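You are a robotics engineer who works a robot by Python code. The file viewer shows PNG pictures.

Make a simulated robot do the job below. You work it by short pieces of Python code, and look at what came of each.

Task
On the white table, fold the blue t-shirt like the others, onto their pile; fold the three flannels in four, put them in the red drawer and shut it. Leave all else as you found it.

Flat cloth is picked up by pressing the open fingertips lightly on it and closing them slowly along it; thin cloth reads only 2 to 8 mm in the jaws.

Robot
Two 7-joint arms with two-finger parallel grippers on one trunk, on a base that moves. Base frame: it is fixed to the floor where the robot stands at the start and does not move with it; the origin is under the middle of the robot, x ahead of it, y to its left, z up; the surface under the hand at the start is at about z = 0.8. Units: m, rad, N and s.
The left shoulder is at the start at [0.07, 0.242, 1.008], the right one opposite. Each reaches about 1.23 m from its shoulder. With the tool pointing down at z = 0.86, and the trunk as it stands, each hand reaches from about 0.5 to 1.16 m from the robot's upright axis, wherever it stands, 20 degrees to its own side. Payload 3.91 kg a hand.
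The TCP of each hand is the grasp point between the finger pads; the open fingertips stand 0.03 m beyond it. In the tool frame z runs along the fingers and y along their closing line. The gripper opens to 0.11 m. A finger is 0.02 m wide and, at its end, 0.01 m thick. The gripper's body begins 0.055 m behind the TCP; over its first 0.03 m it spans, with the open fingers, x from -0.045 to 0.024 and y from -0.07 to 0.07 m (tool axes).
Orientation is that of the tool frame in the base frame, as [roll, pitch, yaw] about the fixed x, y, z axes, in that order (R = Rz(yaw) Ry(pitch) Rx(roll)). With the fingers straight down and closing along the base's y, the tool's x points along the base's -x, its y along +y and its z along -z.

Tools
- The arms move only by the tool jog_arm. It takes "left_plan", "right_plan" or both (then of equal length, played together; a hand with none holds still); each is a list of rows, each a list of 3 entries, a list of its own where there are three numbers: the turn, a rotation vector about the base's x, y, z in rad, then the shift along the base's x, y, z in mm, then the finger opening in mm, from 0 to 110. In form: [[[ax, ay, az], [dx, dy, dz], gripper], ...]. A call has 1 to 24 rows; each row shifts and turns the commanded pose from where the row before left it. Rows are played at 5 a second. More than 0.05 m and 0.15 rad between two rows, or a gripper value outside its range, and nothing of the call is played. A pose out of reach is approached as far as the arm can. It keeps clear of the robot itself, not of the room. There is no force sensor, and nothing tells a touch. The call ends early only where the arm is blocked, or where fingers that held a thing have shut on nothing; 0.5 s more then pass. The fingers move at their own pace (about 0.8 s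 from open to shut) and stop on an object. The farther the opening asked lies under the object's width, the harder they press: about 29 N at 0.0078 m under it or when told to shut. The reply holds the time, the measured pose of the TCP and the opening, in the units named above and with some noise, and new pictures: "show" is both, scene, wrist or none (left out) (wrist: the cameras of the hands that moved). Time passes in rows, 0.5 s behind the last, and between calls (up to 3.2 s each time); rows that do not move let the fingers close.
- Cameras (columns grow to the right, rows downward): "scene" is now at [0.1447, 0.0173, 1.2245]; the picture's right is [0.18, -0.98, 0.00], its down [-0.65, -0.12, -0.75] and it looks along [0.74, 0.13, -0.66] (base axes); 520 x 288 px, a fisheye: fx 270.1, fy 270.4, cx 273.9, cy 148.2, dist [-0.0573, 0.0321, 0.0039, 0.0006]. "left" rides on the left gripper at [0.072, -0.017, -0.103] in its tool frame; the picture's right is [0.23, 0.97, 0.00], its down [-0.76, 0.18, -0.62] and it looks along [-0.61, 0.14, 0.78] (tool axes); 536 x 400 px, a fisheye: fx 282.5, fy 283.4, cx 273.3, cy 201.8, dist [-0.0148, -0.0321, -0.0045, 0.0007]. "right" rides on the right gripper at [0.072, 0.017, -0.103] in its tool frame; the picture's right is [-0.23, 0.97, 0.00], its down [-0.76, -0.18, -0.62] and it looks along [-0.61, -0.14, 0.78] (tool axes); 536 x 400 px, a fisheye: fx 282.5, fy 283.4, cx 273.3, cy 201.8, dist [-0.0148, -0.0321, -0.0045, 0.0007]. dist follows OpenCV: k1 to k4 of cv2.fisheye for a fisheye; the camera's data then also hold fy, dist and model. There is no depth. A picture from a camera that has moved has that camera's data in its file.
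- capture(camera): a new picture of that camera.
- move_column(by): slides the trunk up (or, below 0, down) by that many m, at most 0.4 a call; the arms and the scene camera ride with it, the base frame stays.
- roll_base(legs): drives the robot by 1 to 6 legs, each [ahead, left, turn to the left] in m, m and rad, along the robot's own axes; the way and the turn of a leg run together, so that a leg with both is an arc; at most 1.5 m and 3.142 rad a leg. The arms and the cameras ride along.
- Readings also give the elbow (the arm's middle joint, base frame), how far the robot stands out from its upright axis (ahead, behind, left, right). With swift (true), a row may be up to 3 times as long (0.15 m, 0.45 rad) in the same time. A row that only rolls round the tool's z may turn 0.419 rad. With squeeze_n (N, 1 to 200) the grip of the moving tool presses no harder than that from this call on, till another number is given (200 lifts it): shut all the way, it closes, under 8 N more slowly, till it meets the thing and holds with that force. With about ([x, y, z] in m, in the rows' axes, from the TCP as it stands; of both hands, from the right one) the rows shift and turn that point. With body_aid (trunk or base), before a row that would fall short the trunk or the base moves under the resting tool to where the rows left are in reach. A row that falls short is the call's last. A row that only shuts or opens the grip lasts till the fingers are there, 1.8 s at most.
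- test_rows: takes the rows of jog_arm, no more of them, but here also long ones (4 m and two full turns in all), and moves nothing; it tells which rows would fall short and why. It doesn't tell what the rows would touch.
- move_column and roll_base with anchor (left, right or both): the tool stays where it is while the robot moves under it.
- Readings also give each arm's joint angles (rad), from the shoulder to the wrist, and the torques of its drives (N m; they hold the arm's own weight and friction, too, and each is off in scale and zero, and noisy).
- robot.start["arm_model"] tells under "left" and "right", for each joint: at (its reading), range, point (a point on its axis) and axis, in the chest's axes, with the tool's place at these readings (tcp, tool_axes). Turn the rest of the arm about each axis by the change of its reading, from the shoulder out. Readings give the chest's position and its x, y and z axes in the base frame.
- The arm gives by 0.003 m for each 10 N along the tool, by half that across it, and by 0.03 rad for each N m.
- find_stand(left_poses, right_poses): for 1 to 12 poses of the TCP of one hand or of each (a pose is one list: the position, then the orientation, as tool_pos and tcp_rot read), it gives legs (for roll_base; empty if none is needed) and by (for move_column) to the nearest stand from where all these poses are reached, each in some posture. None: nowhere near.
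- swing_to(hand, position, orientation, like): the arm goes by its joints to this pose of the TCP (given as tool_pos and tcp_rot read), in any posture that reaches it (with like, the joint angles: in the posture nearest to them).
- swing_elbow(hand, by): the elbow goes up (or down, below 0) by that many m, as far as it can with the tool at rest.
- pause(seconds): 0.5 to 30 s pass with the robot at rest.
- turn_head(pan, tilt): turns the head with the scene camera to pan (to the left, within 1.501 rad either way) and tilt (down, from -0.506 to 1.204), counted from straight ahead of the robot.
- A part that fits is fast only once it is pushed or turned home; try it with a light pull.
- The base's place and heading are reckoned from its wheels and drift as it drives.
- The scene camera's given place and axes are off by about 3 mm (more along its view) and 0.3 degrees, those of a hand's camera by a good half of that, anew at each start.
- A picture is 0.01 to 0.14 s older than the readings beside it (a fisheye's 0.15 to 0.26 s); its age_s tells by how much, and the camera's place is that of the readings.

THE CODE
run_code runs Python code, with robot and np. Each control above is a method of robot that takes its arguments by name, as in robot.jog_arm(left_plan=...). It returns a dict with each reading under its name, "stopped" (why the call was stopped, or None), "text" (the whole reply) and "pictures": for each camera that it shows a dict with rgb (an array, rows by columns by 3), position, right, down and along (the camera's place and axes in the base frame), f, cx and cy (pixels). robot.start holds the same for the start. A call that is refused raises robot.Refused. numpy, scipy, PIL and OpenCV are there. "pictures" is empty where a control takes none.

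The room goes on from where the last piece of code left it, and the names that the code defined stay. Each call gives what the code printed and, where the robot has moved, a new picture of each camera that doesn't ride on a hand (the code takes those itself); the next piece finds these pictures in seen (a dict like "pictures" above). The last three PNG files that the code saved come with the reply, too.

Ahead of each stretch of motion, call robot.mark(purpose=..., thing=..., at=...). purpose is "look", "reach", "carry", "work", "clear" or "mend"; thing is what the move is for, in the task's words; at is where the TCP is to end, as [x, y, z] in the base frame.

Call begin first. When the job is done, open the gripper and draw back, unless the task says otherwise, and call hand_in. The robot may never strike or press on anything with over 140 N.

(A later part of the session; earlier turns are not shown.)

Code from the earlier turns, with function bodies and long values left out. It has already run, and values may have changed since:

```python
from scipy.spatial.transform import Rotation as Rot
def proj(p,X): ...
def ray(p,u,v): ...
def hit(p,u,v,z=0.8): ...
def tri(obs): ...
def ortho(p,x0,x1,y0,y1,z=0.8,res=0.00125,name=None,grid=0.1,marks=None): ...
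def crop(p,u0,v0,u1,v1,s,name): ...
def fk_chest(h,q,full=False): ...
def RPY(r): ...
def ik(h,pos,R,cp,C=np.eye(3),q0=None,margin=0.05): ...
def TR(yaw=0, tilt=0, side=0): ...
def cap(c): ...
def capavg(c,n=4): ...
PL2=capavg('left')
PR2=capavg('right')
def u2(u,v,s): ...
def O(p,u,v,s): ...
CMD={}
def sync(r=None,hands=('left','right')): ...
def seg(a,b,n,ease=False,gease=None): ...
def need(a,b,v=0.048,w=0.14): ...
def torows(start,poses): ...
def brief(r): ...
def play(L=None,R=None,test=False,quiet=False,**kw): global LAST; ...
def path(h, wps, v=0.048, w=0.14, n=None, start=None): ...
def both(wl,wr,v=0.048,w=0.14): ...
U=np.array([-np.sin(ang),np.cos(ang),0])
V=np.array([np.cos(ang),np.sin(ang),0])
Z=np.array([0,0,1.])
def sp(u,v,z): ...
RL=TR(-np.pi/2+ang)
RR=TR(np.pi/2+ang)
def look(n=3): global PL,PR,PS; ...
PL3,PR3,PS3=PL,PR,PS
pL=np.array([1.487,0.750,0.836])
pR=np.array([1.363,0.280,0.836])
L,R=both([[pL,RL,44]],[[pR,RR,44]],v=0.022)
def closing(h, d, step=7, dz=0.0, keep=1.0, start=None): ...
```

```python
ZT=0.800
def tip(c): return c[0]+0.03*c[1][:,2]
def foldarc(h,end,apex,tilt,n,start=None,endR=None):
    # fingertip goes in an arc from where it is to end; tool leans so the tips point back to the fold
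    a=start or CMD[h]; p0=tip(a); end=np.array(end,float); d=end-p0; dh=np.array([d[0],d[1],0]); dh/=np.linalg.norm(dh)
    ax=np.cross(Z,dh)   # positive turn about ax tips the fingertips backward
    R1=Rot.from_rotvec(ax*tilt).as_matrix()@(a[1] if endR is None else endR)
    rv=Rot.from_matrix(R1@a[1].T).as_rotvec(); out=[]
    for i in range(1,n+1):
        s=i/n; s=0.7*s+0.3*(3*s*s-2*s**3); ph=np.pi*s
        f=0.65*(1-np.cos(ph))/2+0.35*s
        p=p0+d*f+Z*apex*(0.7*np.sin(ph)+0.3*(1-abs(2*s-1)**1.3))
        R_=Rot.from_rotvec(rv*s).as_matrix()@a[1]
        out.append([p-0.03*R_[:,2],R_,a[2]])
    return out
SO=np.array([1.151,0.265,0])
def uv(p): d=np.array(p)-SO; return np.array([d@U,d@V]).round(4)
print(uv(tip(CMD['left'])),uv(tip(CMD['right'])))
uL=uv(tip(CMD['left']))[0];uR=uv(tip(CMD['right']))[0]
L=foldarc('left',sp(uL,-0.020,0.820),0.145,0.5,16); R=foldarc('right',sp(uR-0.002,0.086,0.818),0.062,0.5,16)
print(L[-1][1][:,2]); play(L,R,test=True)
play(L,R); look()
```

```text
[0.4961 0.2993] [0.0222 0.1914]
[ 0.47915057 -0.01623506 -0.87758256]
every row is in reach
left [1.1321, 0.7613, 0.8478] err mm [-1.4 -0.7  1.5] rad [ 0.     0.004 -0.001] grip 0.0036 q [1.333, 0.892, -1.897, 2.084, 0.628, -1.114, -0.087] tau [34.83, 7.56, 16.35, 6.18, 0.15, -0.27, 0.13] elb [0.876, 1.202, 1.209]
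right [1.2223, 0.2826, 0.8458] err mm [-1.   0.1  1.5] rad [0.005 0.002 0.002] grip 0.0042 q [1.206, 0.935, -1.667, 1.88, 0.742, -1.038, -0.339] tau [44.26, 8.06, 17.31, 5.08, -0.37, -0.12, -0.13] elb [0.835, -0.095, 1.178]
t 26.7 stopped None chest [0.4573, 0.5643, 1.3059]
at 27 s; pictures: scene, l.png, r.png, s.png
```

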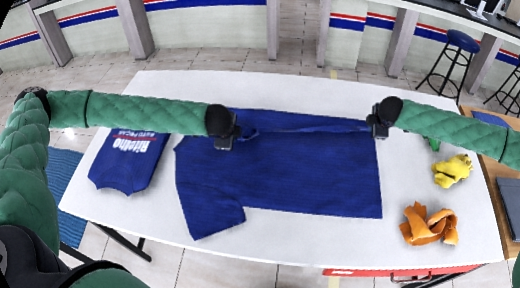

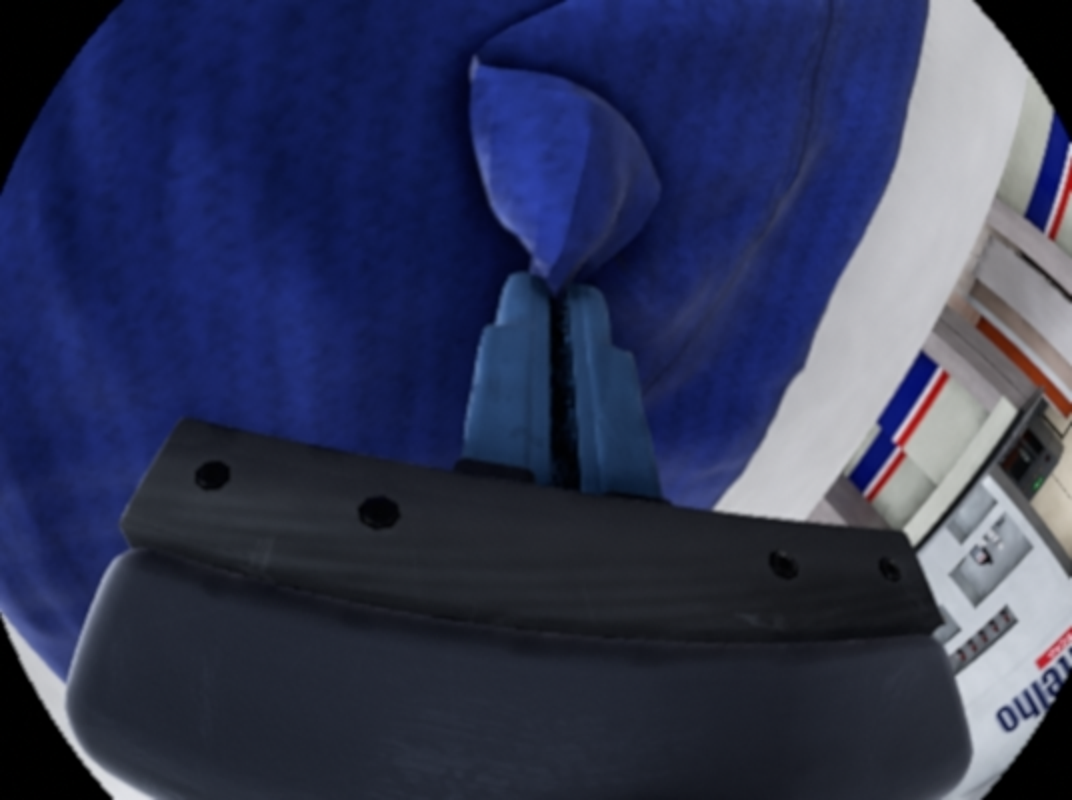

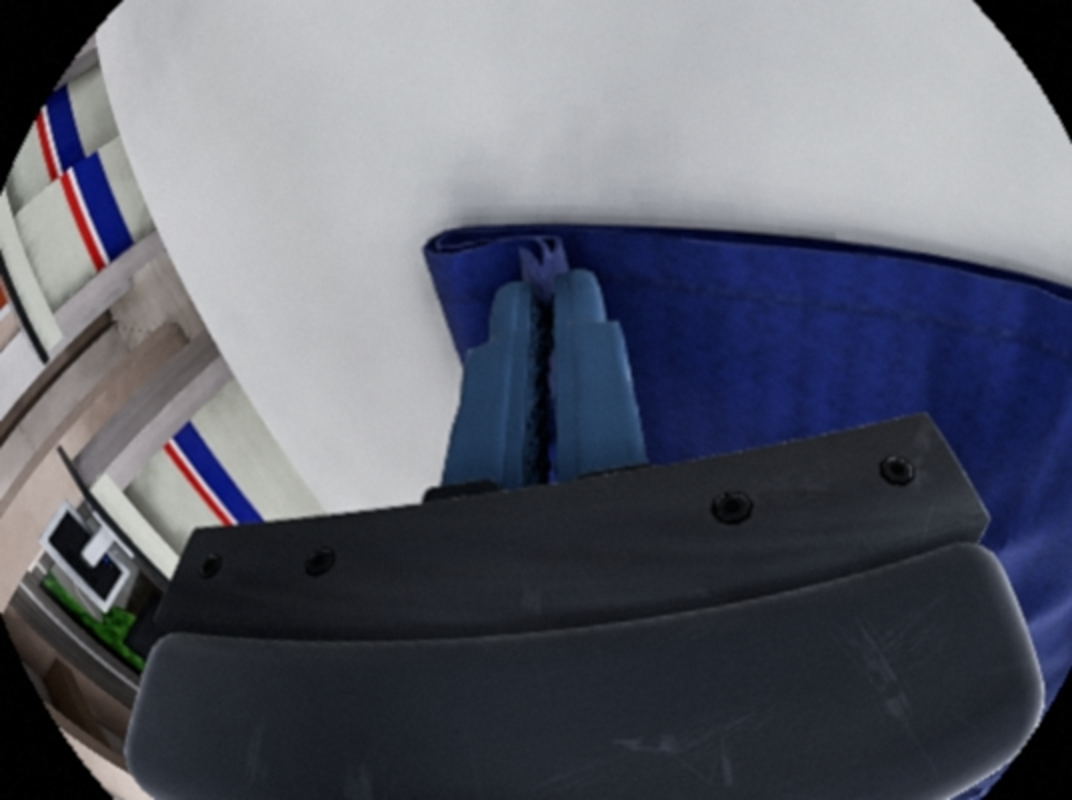

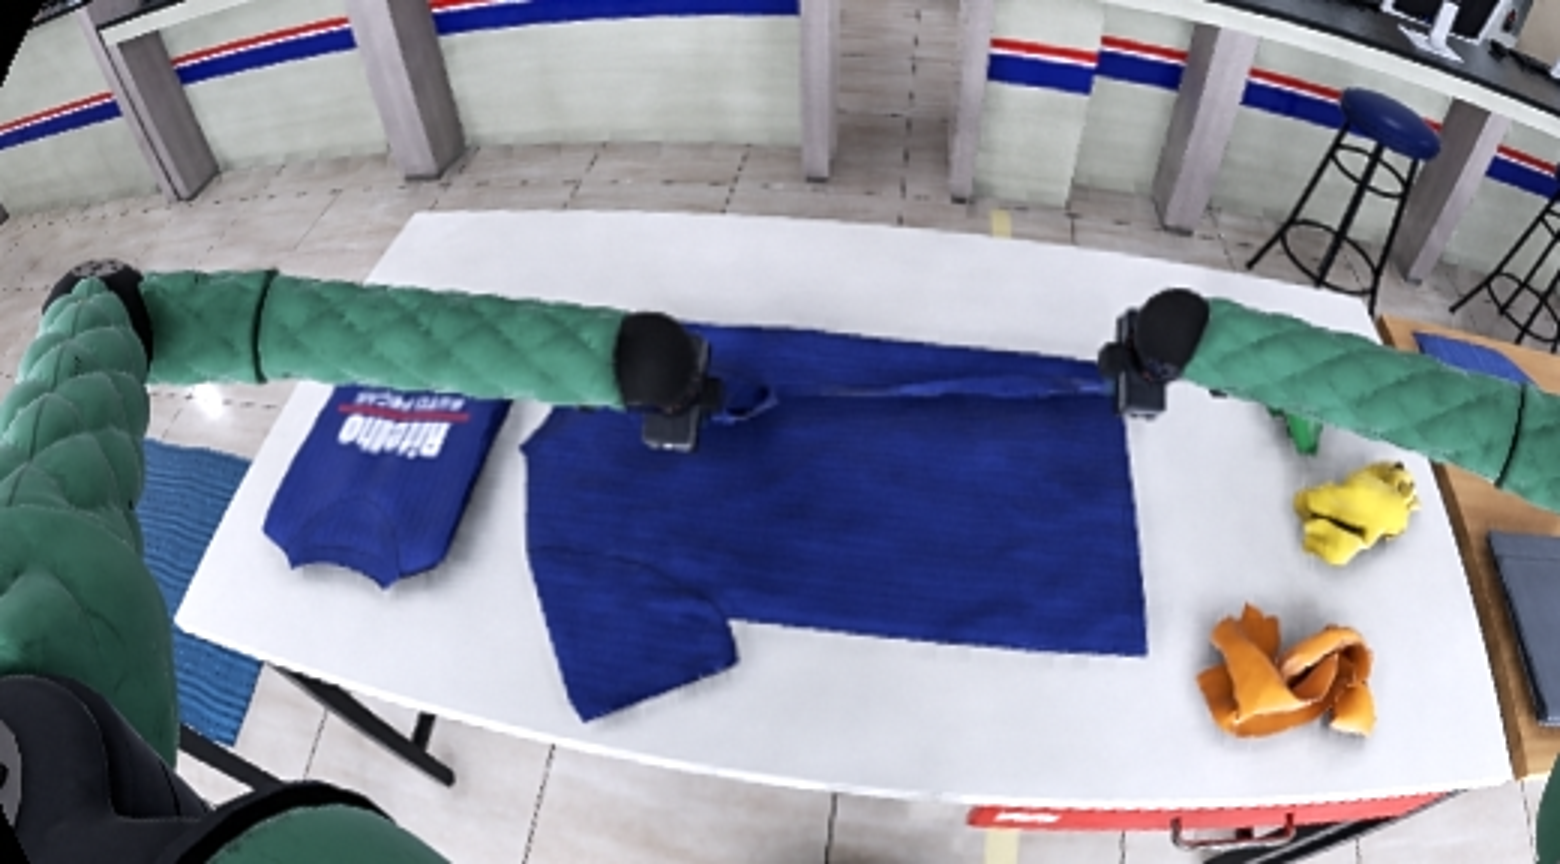

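```python
for u,v in [(700,322),(900,335),(1095,359)]: print(uv(hit(PS,*u2(u,v,3),0.808)))
print('r',uv(hit(PR,*u2(424,248,2),0.808)),uv(hit(PR,*u2(462,360,2),0.808)))
print('l',[uv(hit(PL,*u2(u,v,2),0.808)) for u,v in [(928,10),(890,190),(805,370),(720,505)]])
for n,(u,v) in dict(hemN=(1147,656),pitN=(733,620),cuffN=(739,663),tipN=(585,722),colN=(522,450)).items(): print(n,uv(hit(PS,*u2(u,v,3),0.803)))
```

```text
[0.5338 0.1436]
[0.2807 0.1498]
[0.0305 0.1451]
r [0.0055 0.1332] [0.0508 0.1353]
l [array([0.6479, 0.1407]), array([0.5504, 0.1609]), array([0.4412, 0.1627]), array([0.3336, 0.157 ])]
hemN [ 0.003  -0.2535]
pitN [ 0.4144 -0.2529]
cuffN [ 0.4009 -0.2969]
tipN [ 0.5342 -0.3815]
colN [ 0.7011 -0.0802]
at 27 s; pictures: none, as the robot has not moved
```

```python
def release(h,d,first=0.0,slide=0.04,g=30,up=0.05):
    a=CMD[h]; d=np.array(d); p=a[0]+d*first
    out=[[p,a[1],0]]
    out+=[[p+Z*0.002,a[1],g*0.6],[p+Z*0.005+d*0.004,a[1],g],[p+Z*0.006+d*slide*0.35,a[1],g],[p+Z*0.009+d*slide*0.7,a[1],g],[p+Z*0.02+d*slide*1.1,a[1],g]]
    return out
L1=release('left',-V,0.010); R1=release('right',-V,0.0)
wl=[[L1[-1][0]-V*0.05+Z*0.05,L1[-1][1],44],[sp(0.49,-0.324,0.90),RL,44]]
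wr=[[R1[-1][0]-V*0.05+Z*0.05,R1[-1][1],44],[sp(0.021,-0.226,0.90),RR,44]]
L2=path('left',wl,start=L1[-1],n=10);R2=path('right',wr,start=R1[-1],n=10)
Ld=seg(L2[-1],[sp(0.49,-0.324,0.83),RL,44],3);Rd=seg(R2[-1],[sp(0.021,-0.226,0.83),RR,44],3)
play(L1+L2+Ld,R1+R2+Rd,test=True)
```

```text
left hand would fall short: row 16 (row 16: joint 4 at its end (1 is at the shoulder); short by 0.009 m and 0.017 rad; another posture of the arm reaches the last pose; with body_aid the robot looks for a place from which the rows are in reach)
at 27 s; pictures: scene
```

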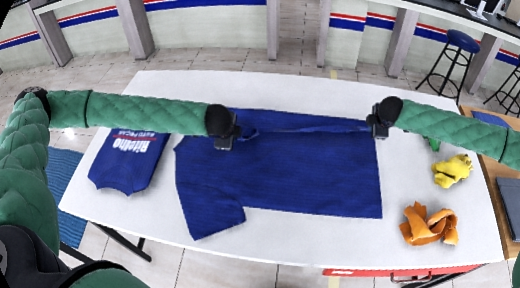

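```python
B=np.array([0.09,0,0])
wl=[[L1[-1][0]-V*0.04+Z*0.045,L1[-1][1],44],[sp(0.49,-0.324,0.905)+B,RL,44]]
wr=[[R1[-1][0]-V*0.04+Z*0.045,R1[-1][1],44],[sp(0.021,-0.226,0.905)+B,RR,44]]
L2=path('left',wl,start=L1[-1],n=8);R2=path('right',wr,start=R1[-1],n=8)
robot.mark(purpose='clear',thing='blue t-shirt',at=L2[-1][0].tolist())
play(L1+L2,R1+R2)
robot.mark(purpose='reach',thing='blue t-shirt: near sleeve and hem',at=sp(0.49,-0.324,0.83).tolist())
LAST=robot.roll_base(legs=[[-0.09,0,0]]); print(LAST['robot x, y, heading']); sync(LAST); brief(LAST)
look()
```

```text
left [0.9329, 0.7654, 0.9066] err mm [-0.9 -0.3  1.6] rad [-0.    -0.    -0.003] grip 0.0424 q [1.408, 0.997, -1.915, 2.379, 1.143, -1.311, -0.143] tau [29.07, 5.56, 13.95, 6.69, 0.61, -0.28, 0.09] elb [0.839, 1.238, 1.243]
right [1.015, 0.2935, 0.9067] err mm [-0.8 -0.2  1.7] rad [0.    0.    0.001] grip 0.0452 q [1.257, 1.075, -1.665, 2.208, 1.218, -1.365, -0.37] tau [35.4, 8.69, 14.33, 7.82, -0.03, -0.34, -0.27] elb [0.783, -0.139, 1.215]
t 30.8 stopped None chest [0.4556, 0.5642, 1.307]
[0.357, 0.5679, -0.01]
left [0.8429, 0.7665, 0.9067] err mm [0. 0. 0.] rad [0. 0. 0.] grip 0.0424 q [1.407, 0.995, -1.915, 2.375, 1.143, -1.311, -0.145] tau [28.84, 5.56, 14.45, 6.93, 0.65, -0.14, 0.1] elb [0.75, 1.239, 1.243]
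right [0.9252, 0.2946, 0.9062] err mm [0. 0. 0.] rad [0. 0. 0.] grip 0.0452 q [1.255, 1.075, -1.665, 2.206, 1.216, -1.363, -0.37] tau [35.59, 7.84, 14.52, 6.93, 0.24, -0.21, -0.12] elb [0.694, -0.138, 1.214]
t 32.6 stopped None chest [0.3646, 0.565, 1.307]
at 33 s; pictures: scene, l.png, r.png, s.png
```

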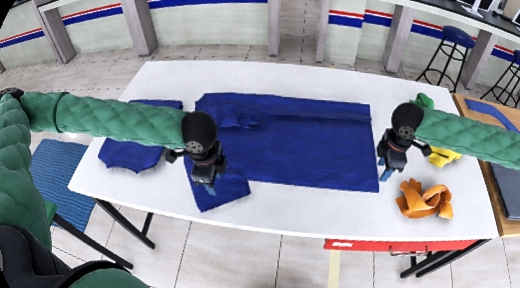

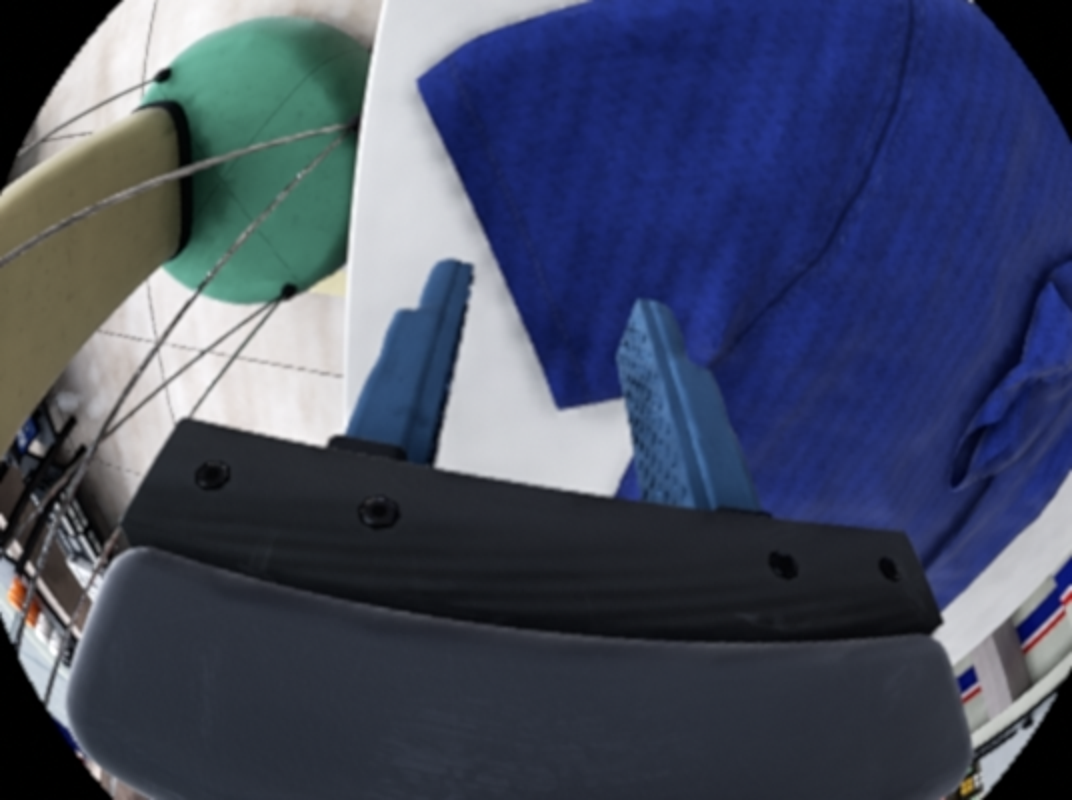

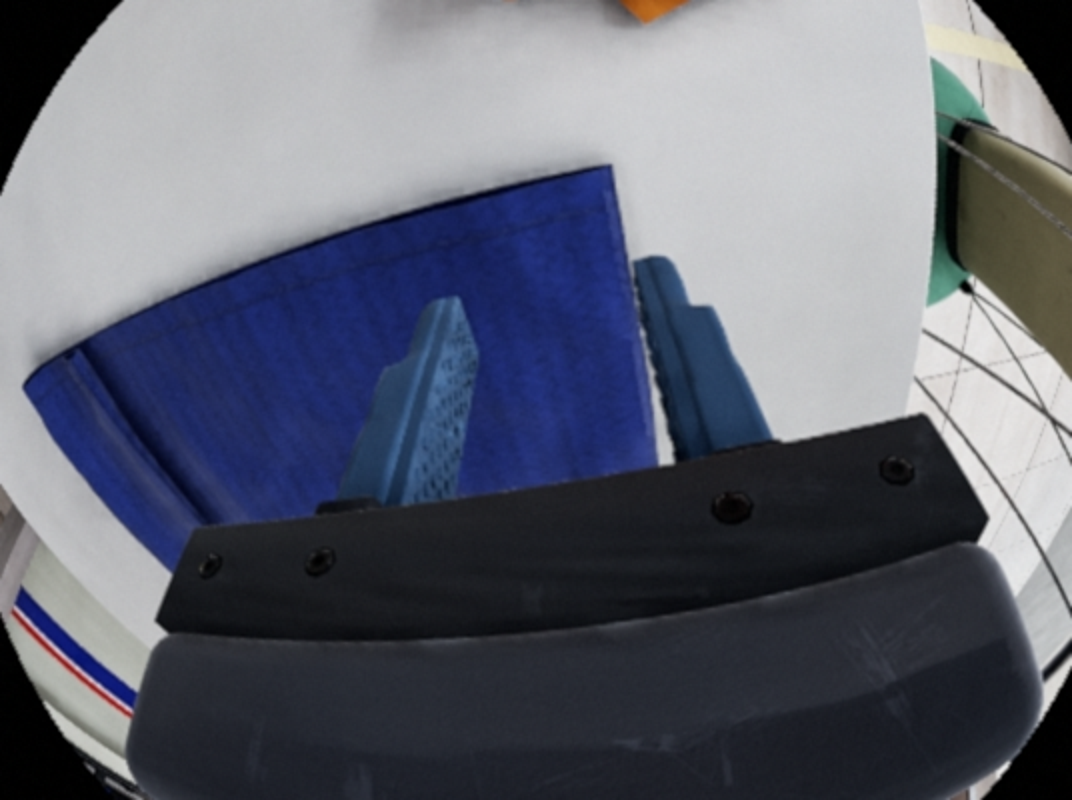

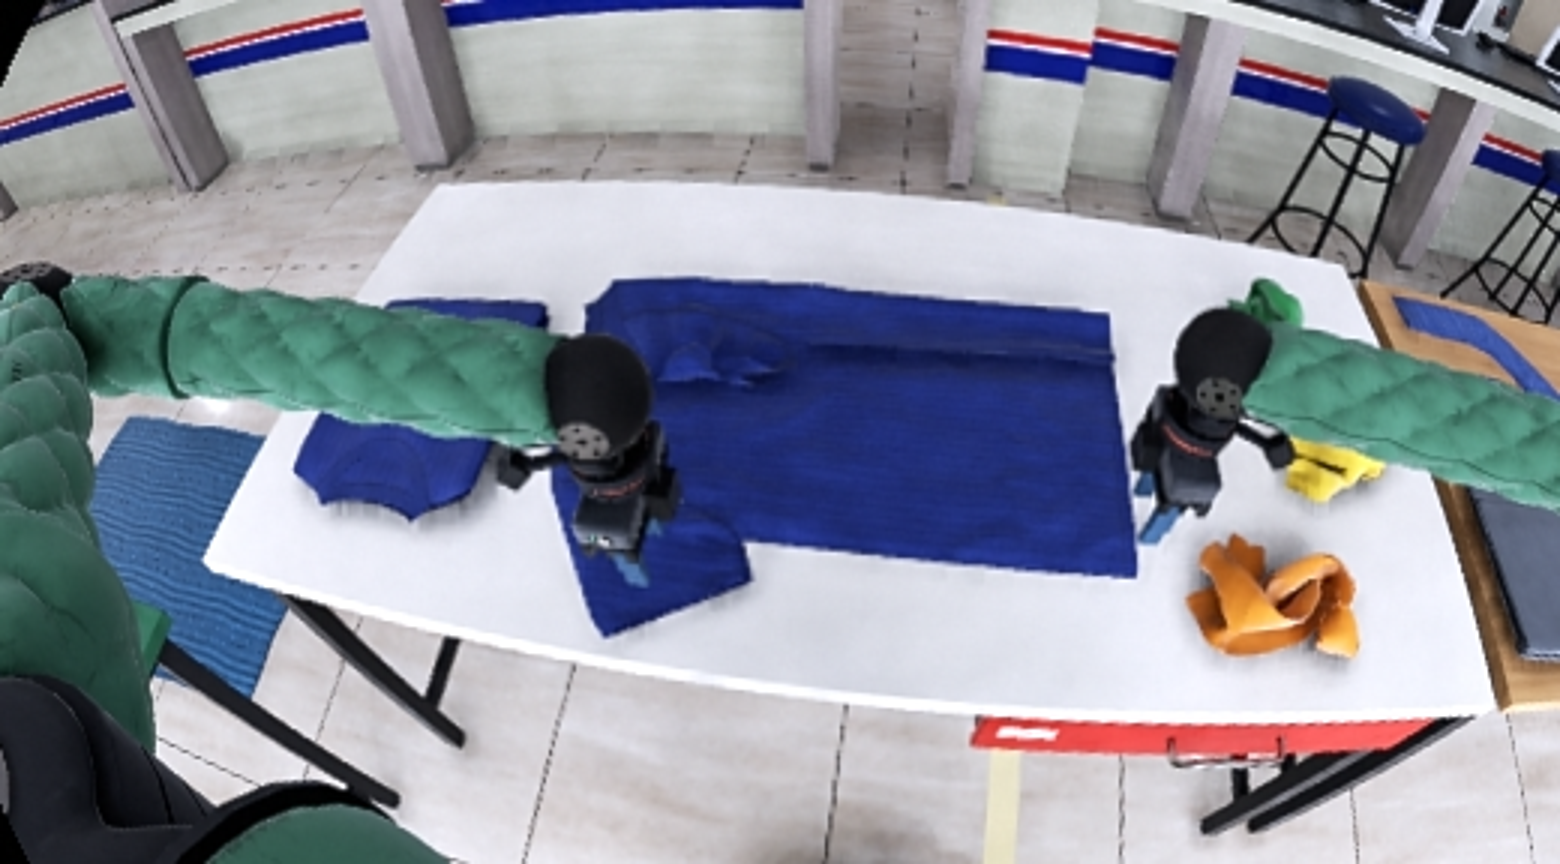

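```python
ortho(PS,0.72,1.42,0.2,1.05,z=0.806,res=0.0008,grid=0.05,name='s.png')
ortho(PL,0.74,1.0,0.62,0.88,z=0.803,res=0.0004,grid=0.02,name='l.png')
ortho(PR,0.85,1.35,0.2,0.5,z=0.803,res=0.0005,grid=0.02,name='r.png')
```

```text
at 33 s; pictures: s.png, l.png, r.png
```

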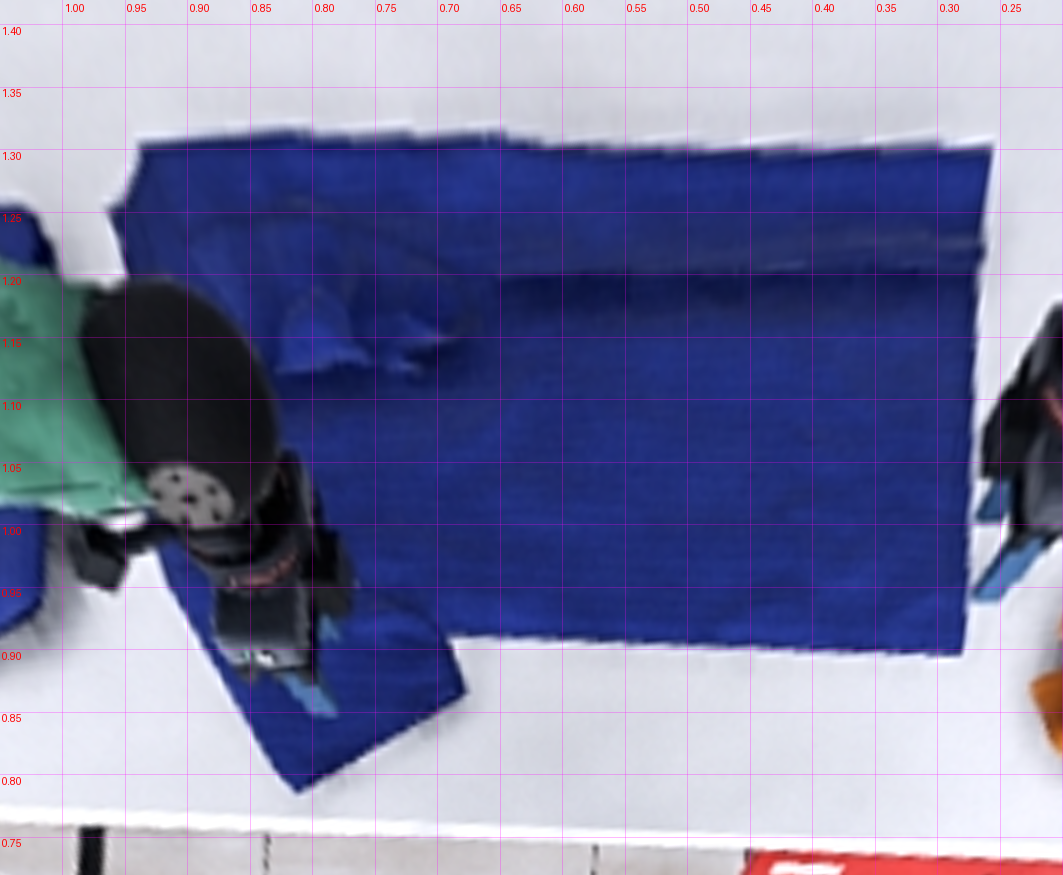

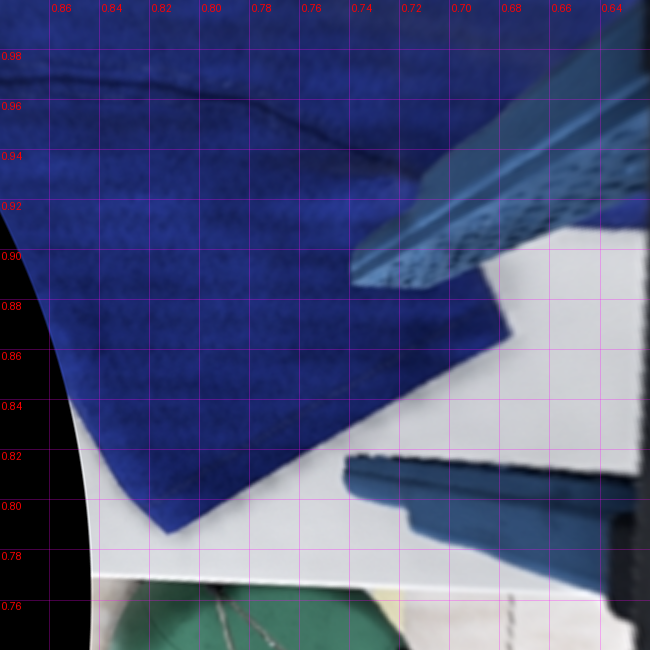

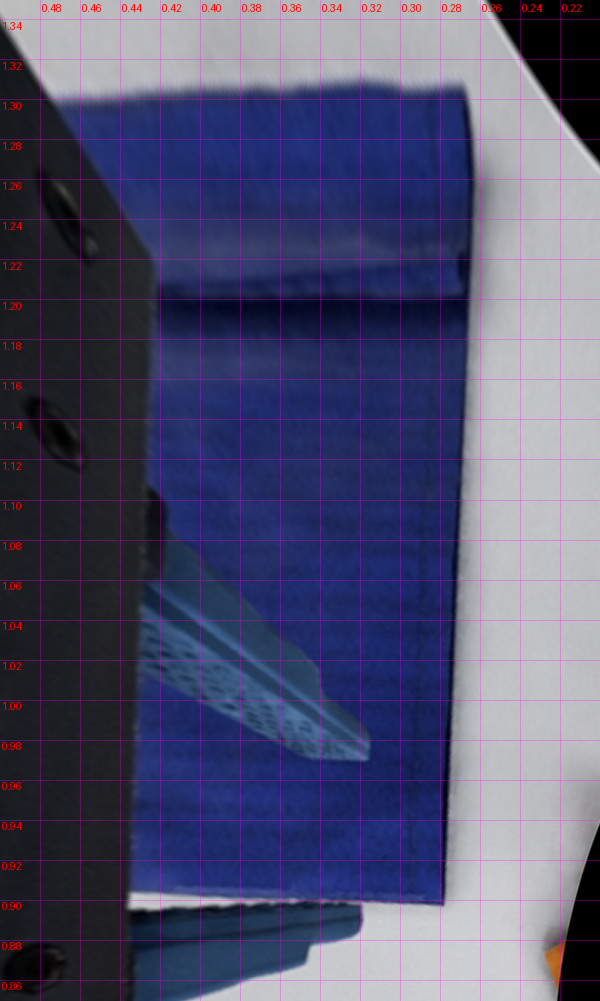

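```python
crop(PR,0,140,130,300,7,'r.png'); crop(PL,440,100,536,310,5,'l.png'); crop(PS,190,85,380,145,8,'s.png')
```

```text
at 33 s; pictures: r.png, l.png, s.png
```

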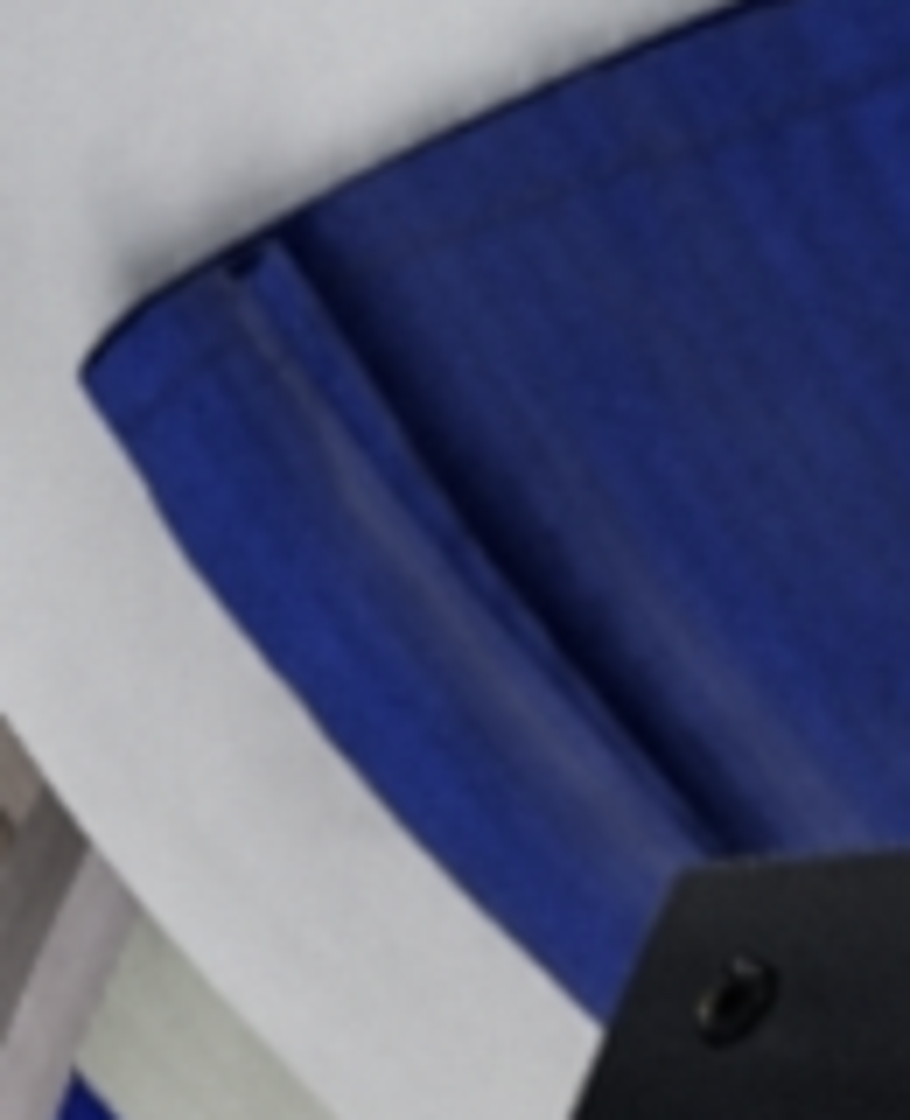

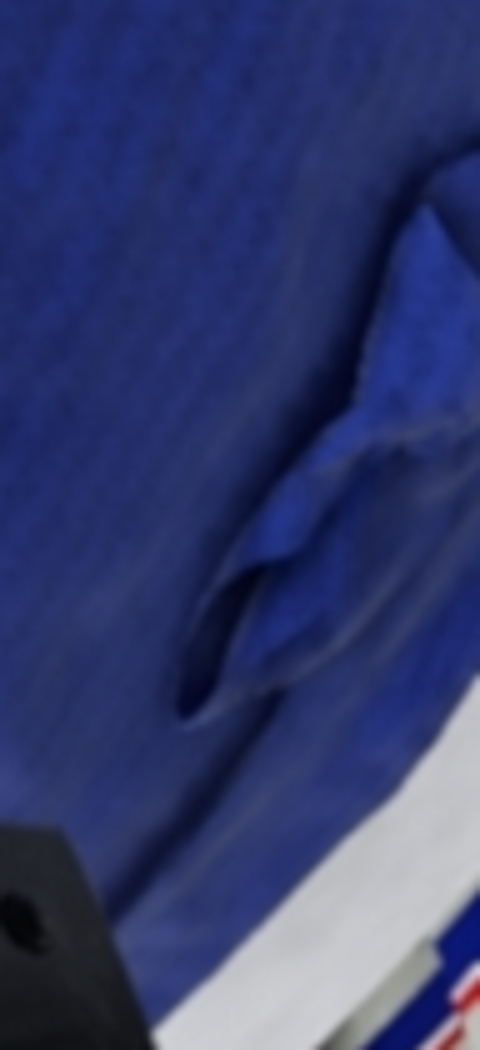

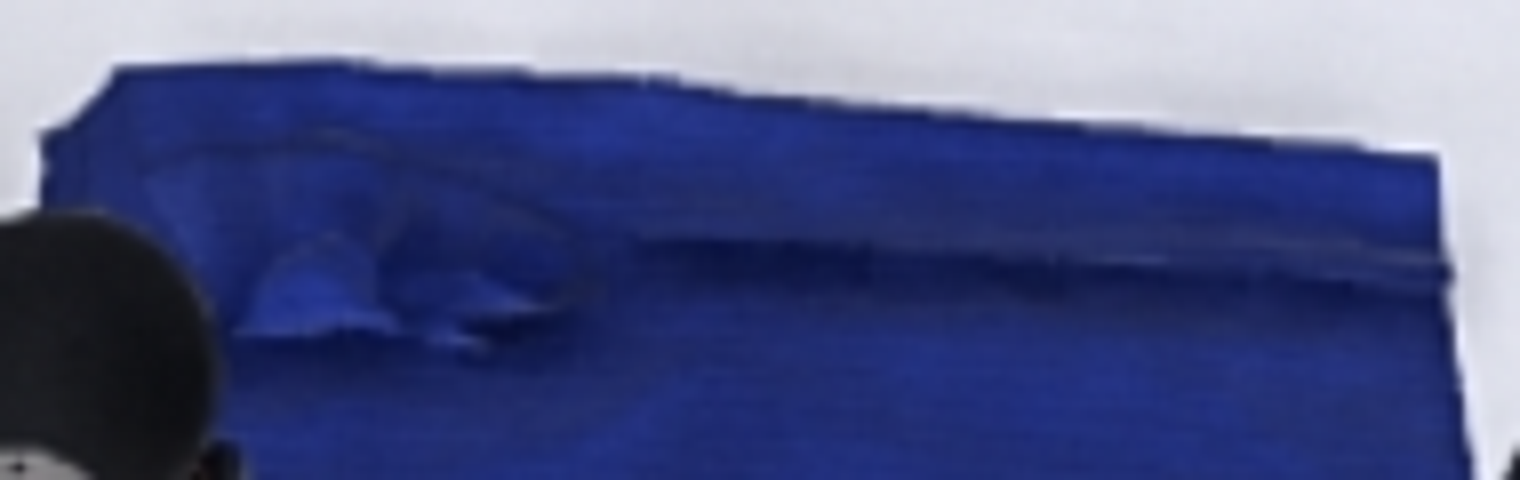

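```python
# CMD was re-read after the drive; measured stood about 1.6 mm above the aim
for h in CMD: CMD[h][0]=CMD[h][0]+np.array([0.0008,0,-0.0016])
L,R=both([[[0.8195,0.792,0.85],RL,36],[[0.8195,0.792,0.8295],RL,36]],[[[0.9215,0.297,0.85],RR,36],[[0.9215,0.297,0.8295],RR,36]],v=0.018)
Lc=closing('left',V,step=6,start=L[-1]); Rc=closing('right',V,step=6,start=R[-1])
play(L+[L[-1]]+Lc,R+[R[-1]]+Rc); look()
```

```text
left [0.8354, 0.7913, 0.8324] err mm [-0.1 -0.2  2.9] rad [ 0.003 -0.002  0.004] grip 0.0032 q [1.312, 1.014, -1.976, 2.313, 1.012, -1.229, -0.164] tau [26.58, 8.19, 12.0, 6.9, 0.37, -0.14, 0.07] elb [0.733, 1.246, 1.212]
right [0.9377, 0.2972, 0.8322] err mm [0.2 0.7 2.7] rad [-0.    -0.006 -0.001] grip 0.0042 q [1.183, 1.025, -1.712, 2.112, 1.129, -1.278, -0.375] tau [34.02, 11.25, 12.46, 7.12, 0.29, -0.29, -0.13] elb [0.708, -0.123, 1.184]
t 35.8 stopped None chest [0.3657, 0.5653, 1.3062]
at 36 s; pictures: scene, l.png, r.png, s.png
```

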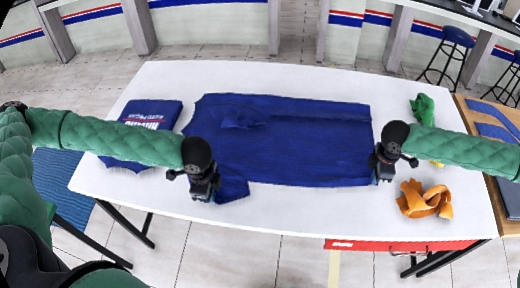

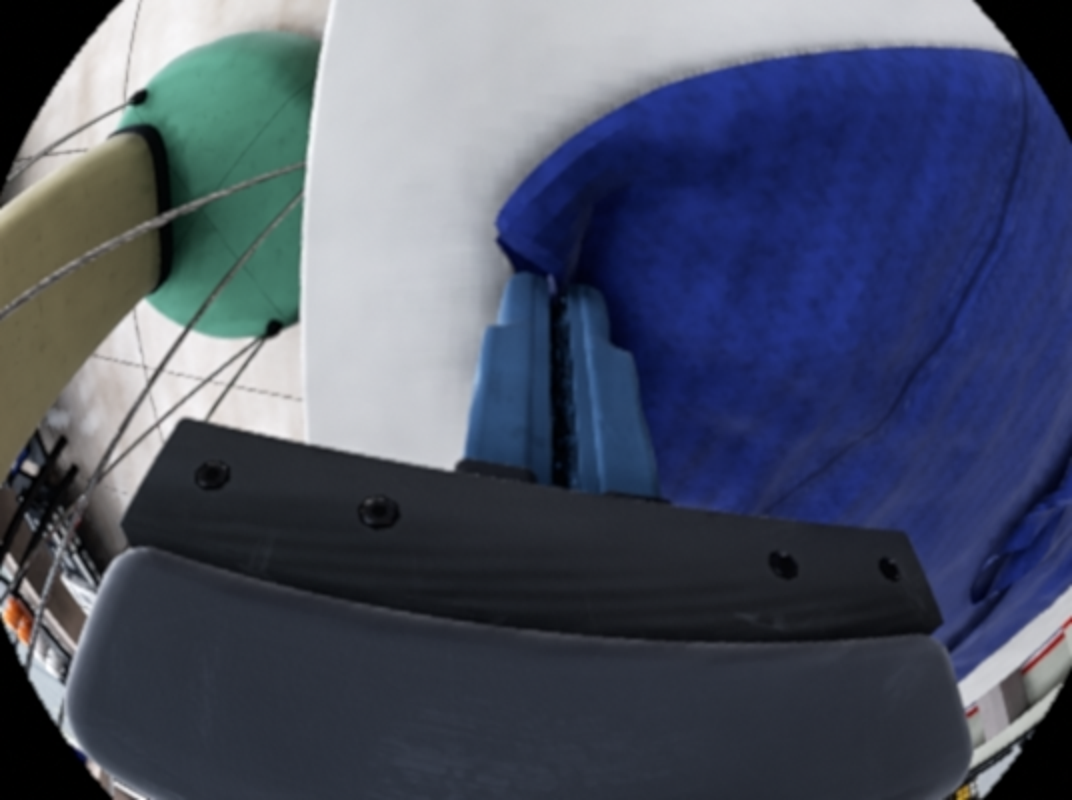

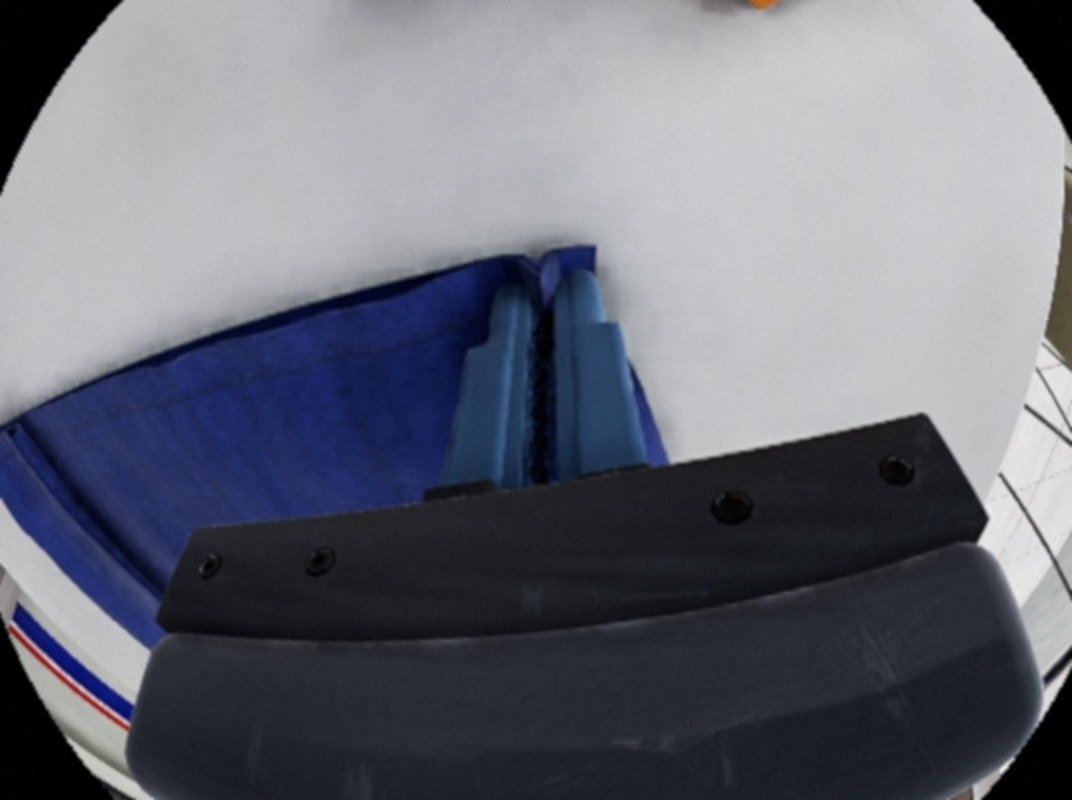

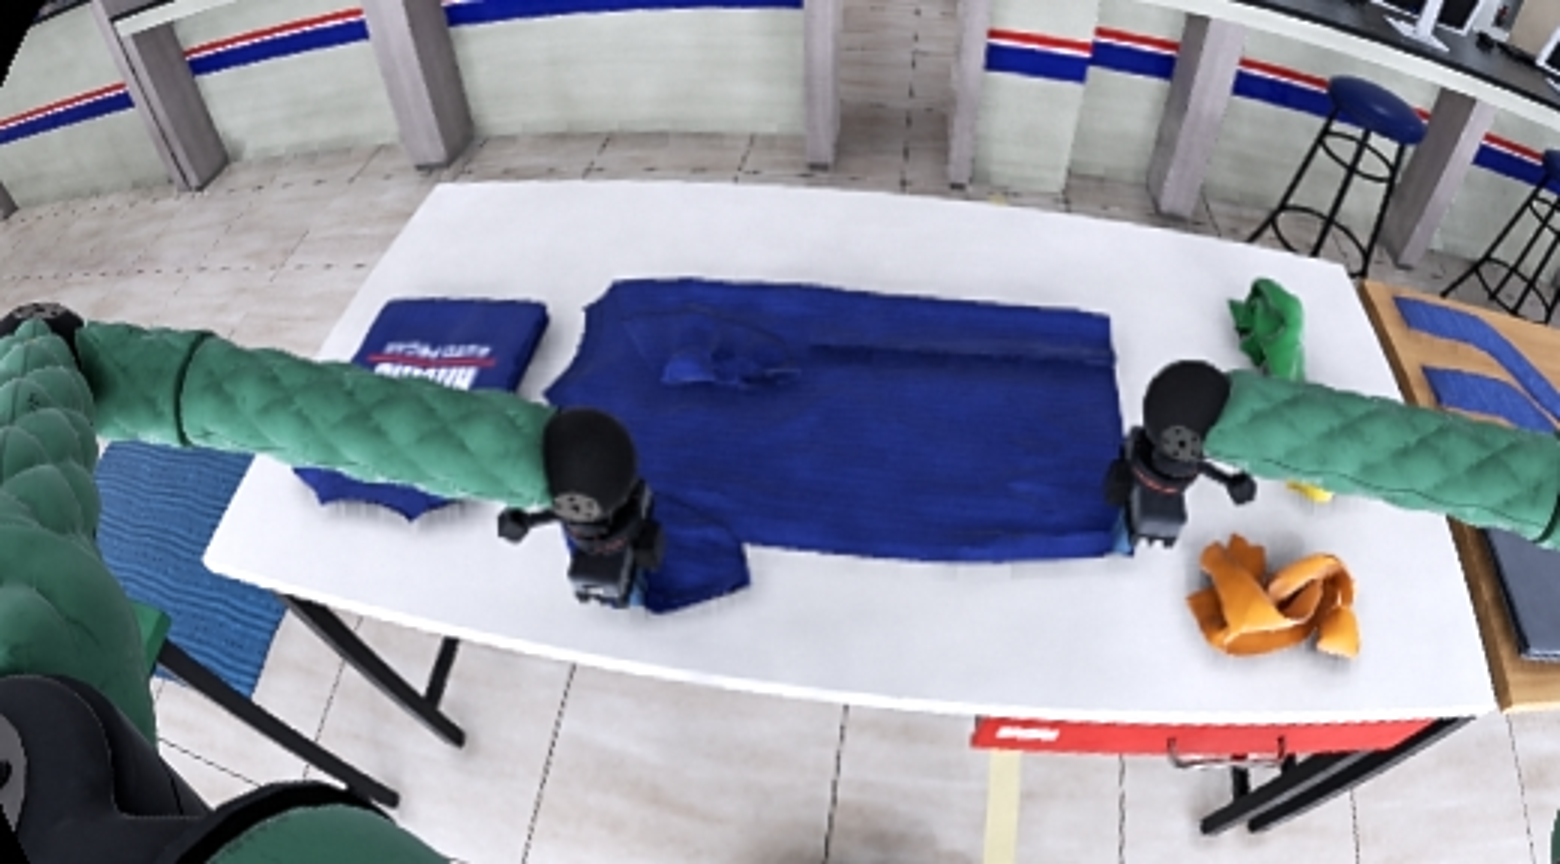

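```python
a=uv(tip(CMD['left']));b=uv(tip(CMD['right']));print(a,b)
robot.mark(purpose='work',thing='blue t-shirt: fold the near side in',at=sp(a[0],0.07,0.855).tolist())
L=foldarc('left',sp(a[0],-0.266-a[1],0.832),0.17,0.6,18); R=foldarc('right',sp(b[0]-0.003,-0.272-b[1],0.820),0.078,0.6,18)
t=play(L,R,test=True)
if 'every row' in t['text']:
    play(L,R); look()
```

```text
[ 0.5154 -0.3332] [ 0.0242 -0.2145]
every row is in reach
left [1.252, 0.7769, 0.8585] err mm [-0.6 -0.3  1.7] rad [ 0.003 -0.004 -0.003] grip 0.0032 q [1.381, 0.415, -1.81, 0.946, 1.89, -1.73, -1.082] tau [53.99, 3.32, 14.06, -0.38, 0.87, -0.78, 0.08] elb [0.929, 0.988, 1.201]
right [1.1101, 0.2872, 0.8461] err mm [-1.1 -0.   1.3] rad [ 0.001 -0.001  0.001] grip 0.004 q [1.253, 0.721, -1.634, 1.429, 1.773, -1.695, -0.838] tau [53.45, 6.29, 16.2, 4.47, 0.53, -0.74, -0.15] elb [0.83, -0.01, 1.17]
t 40.0 stopped None chest [0.3717, 0.5643, 1.3058]
at 40 s; pictures: scene, l.png, r.png, s.png
```

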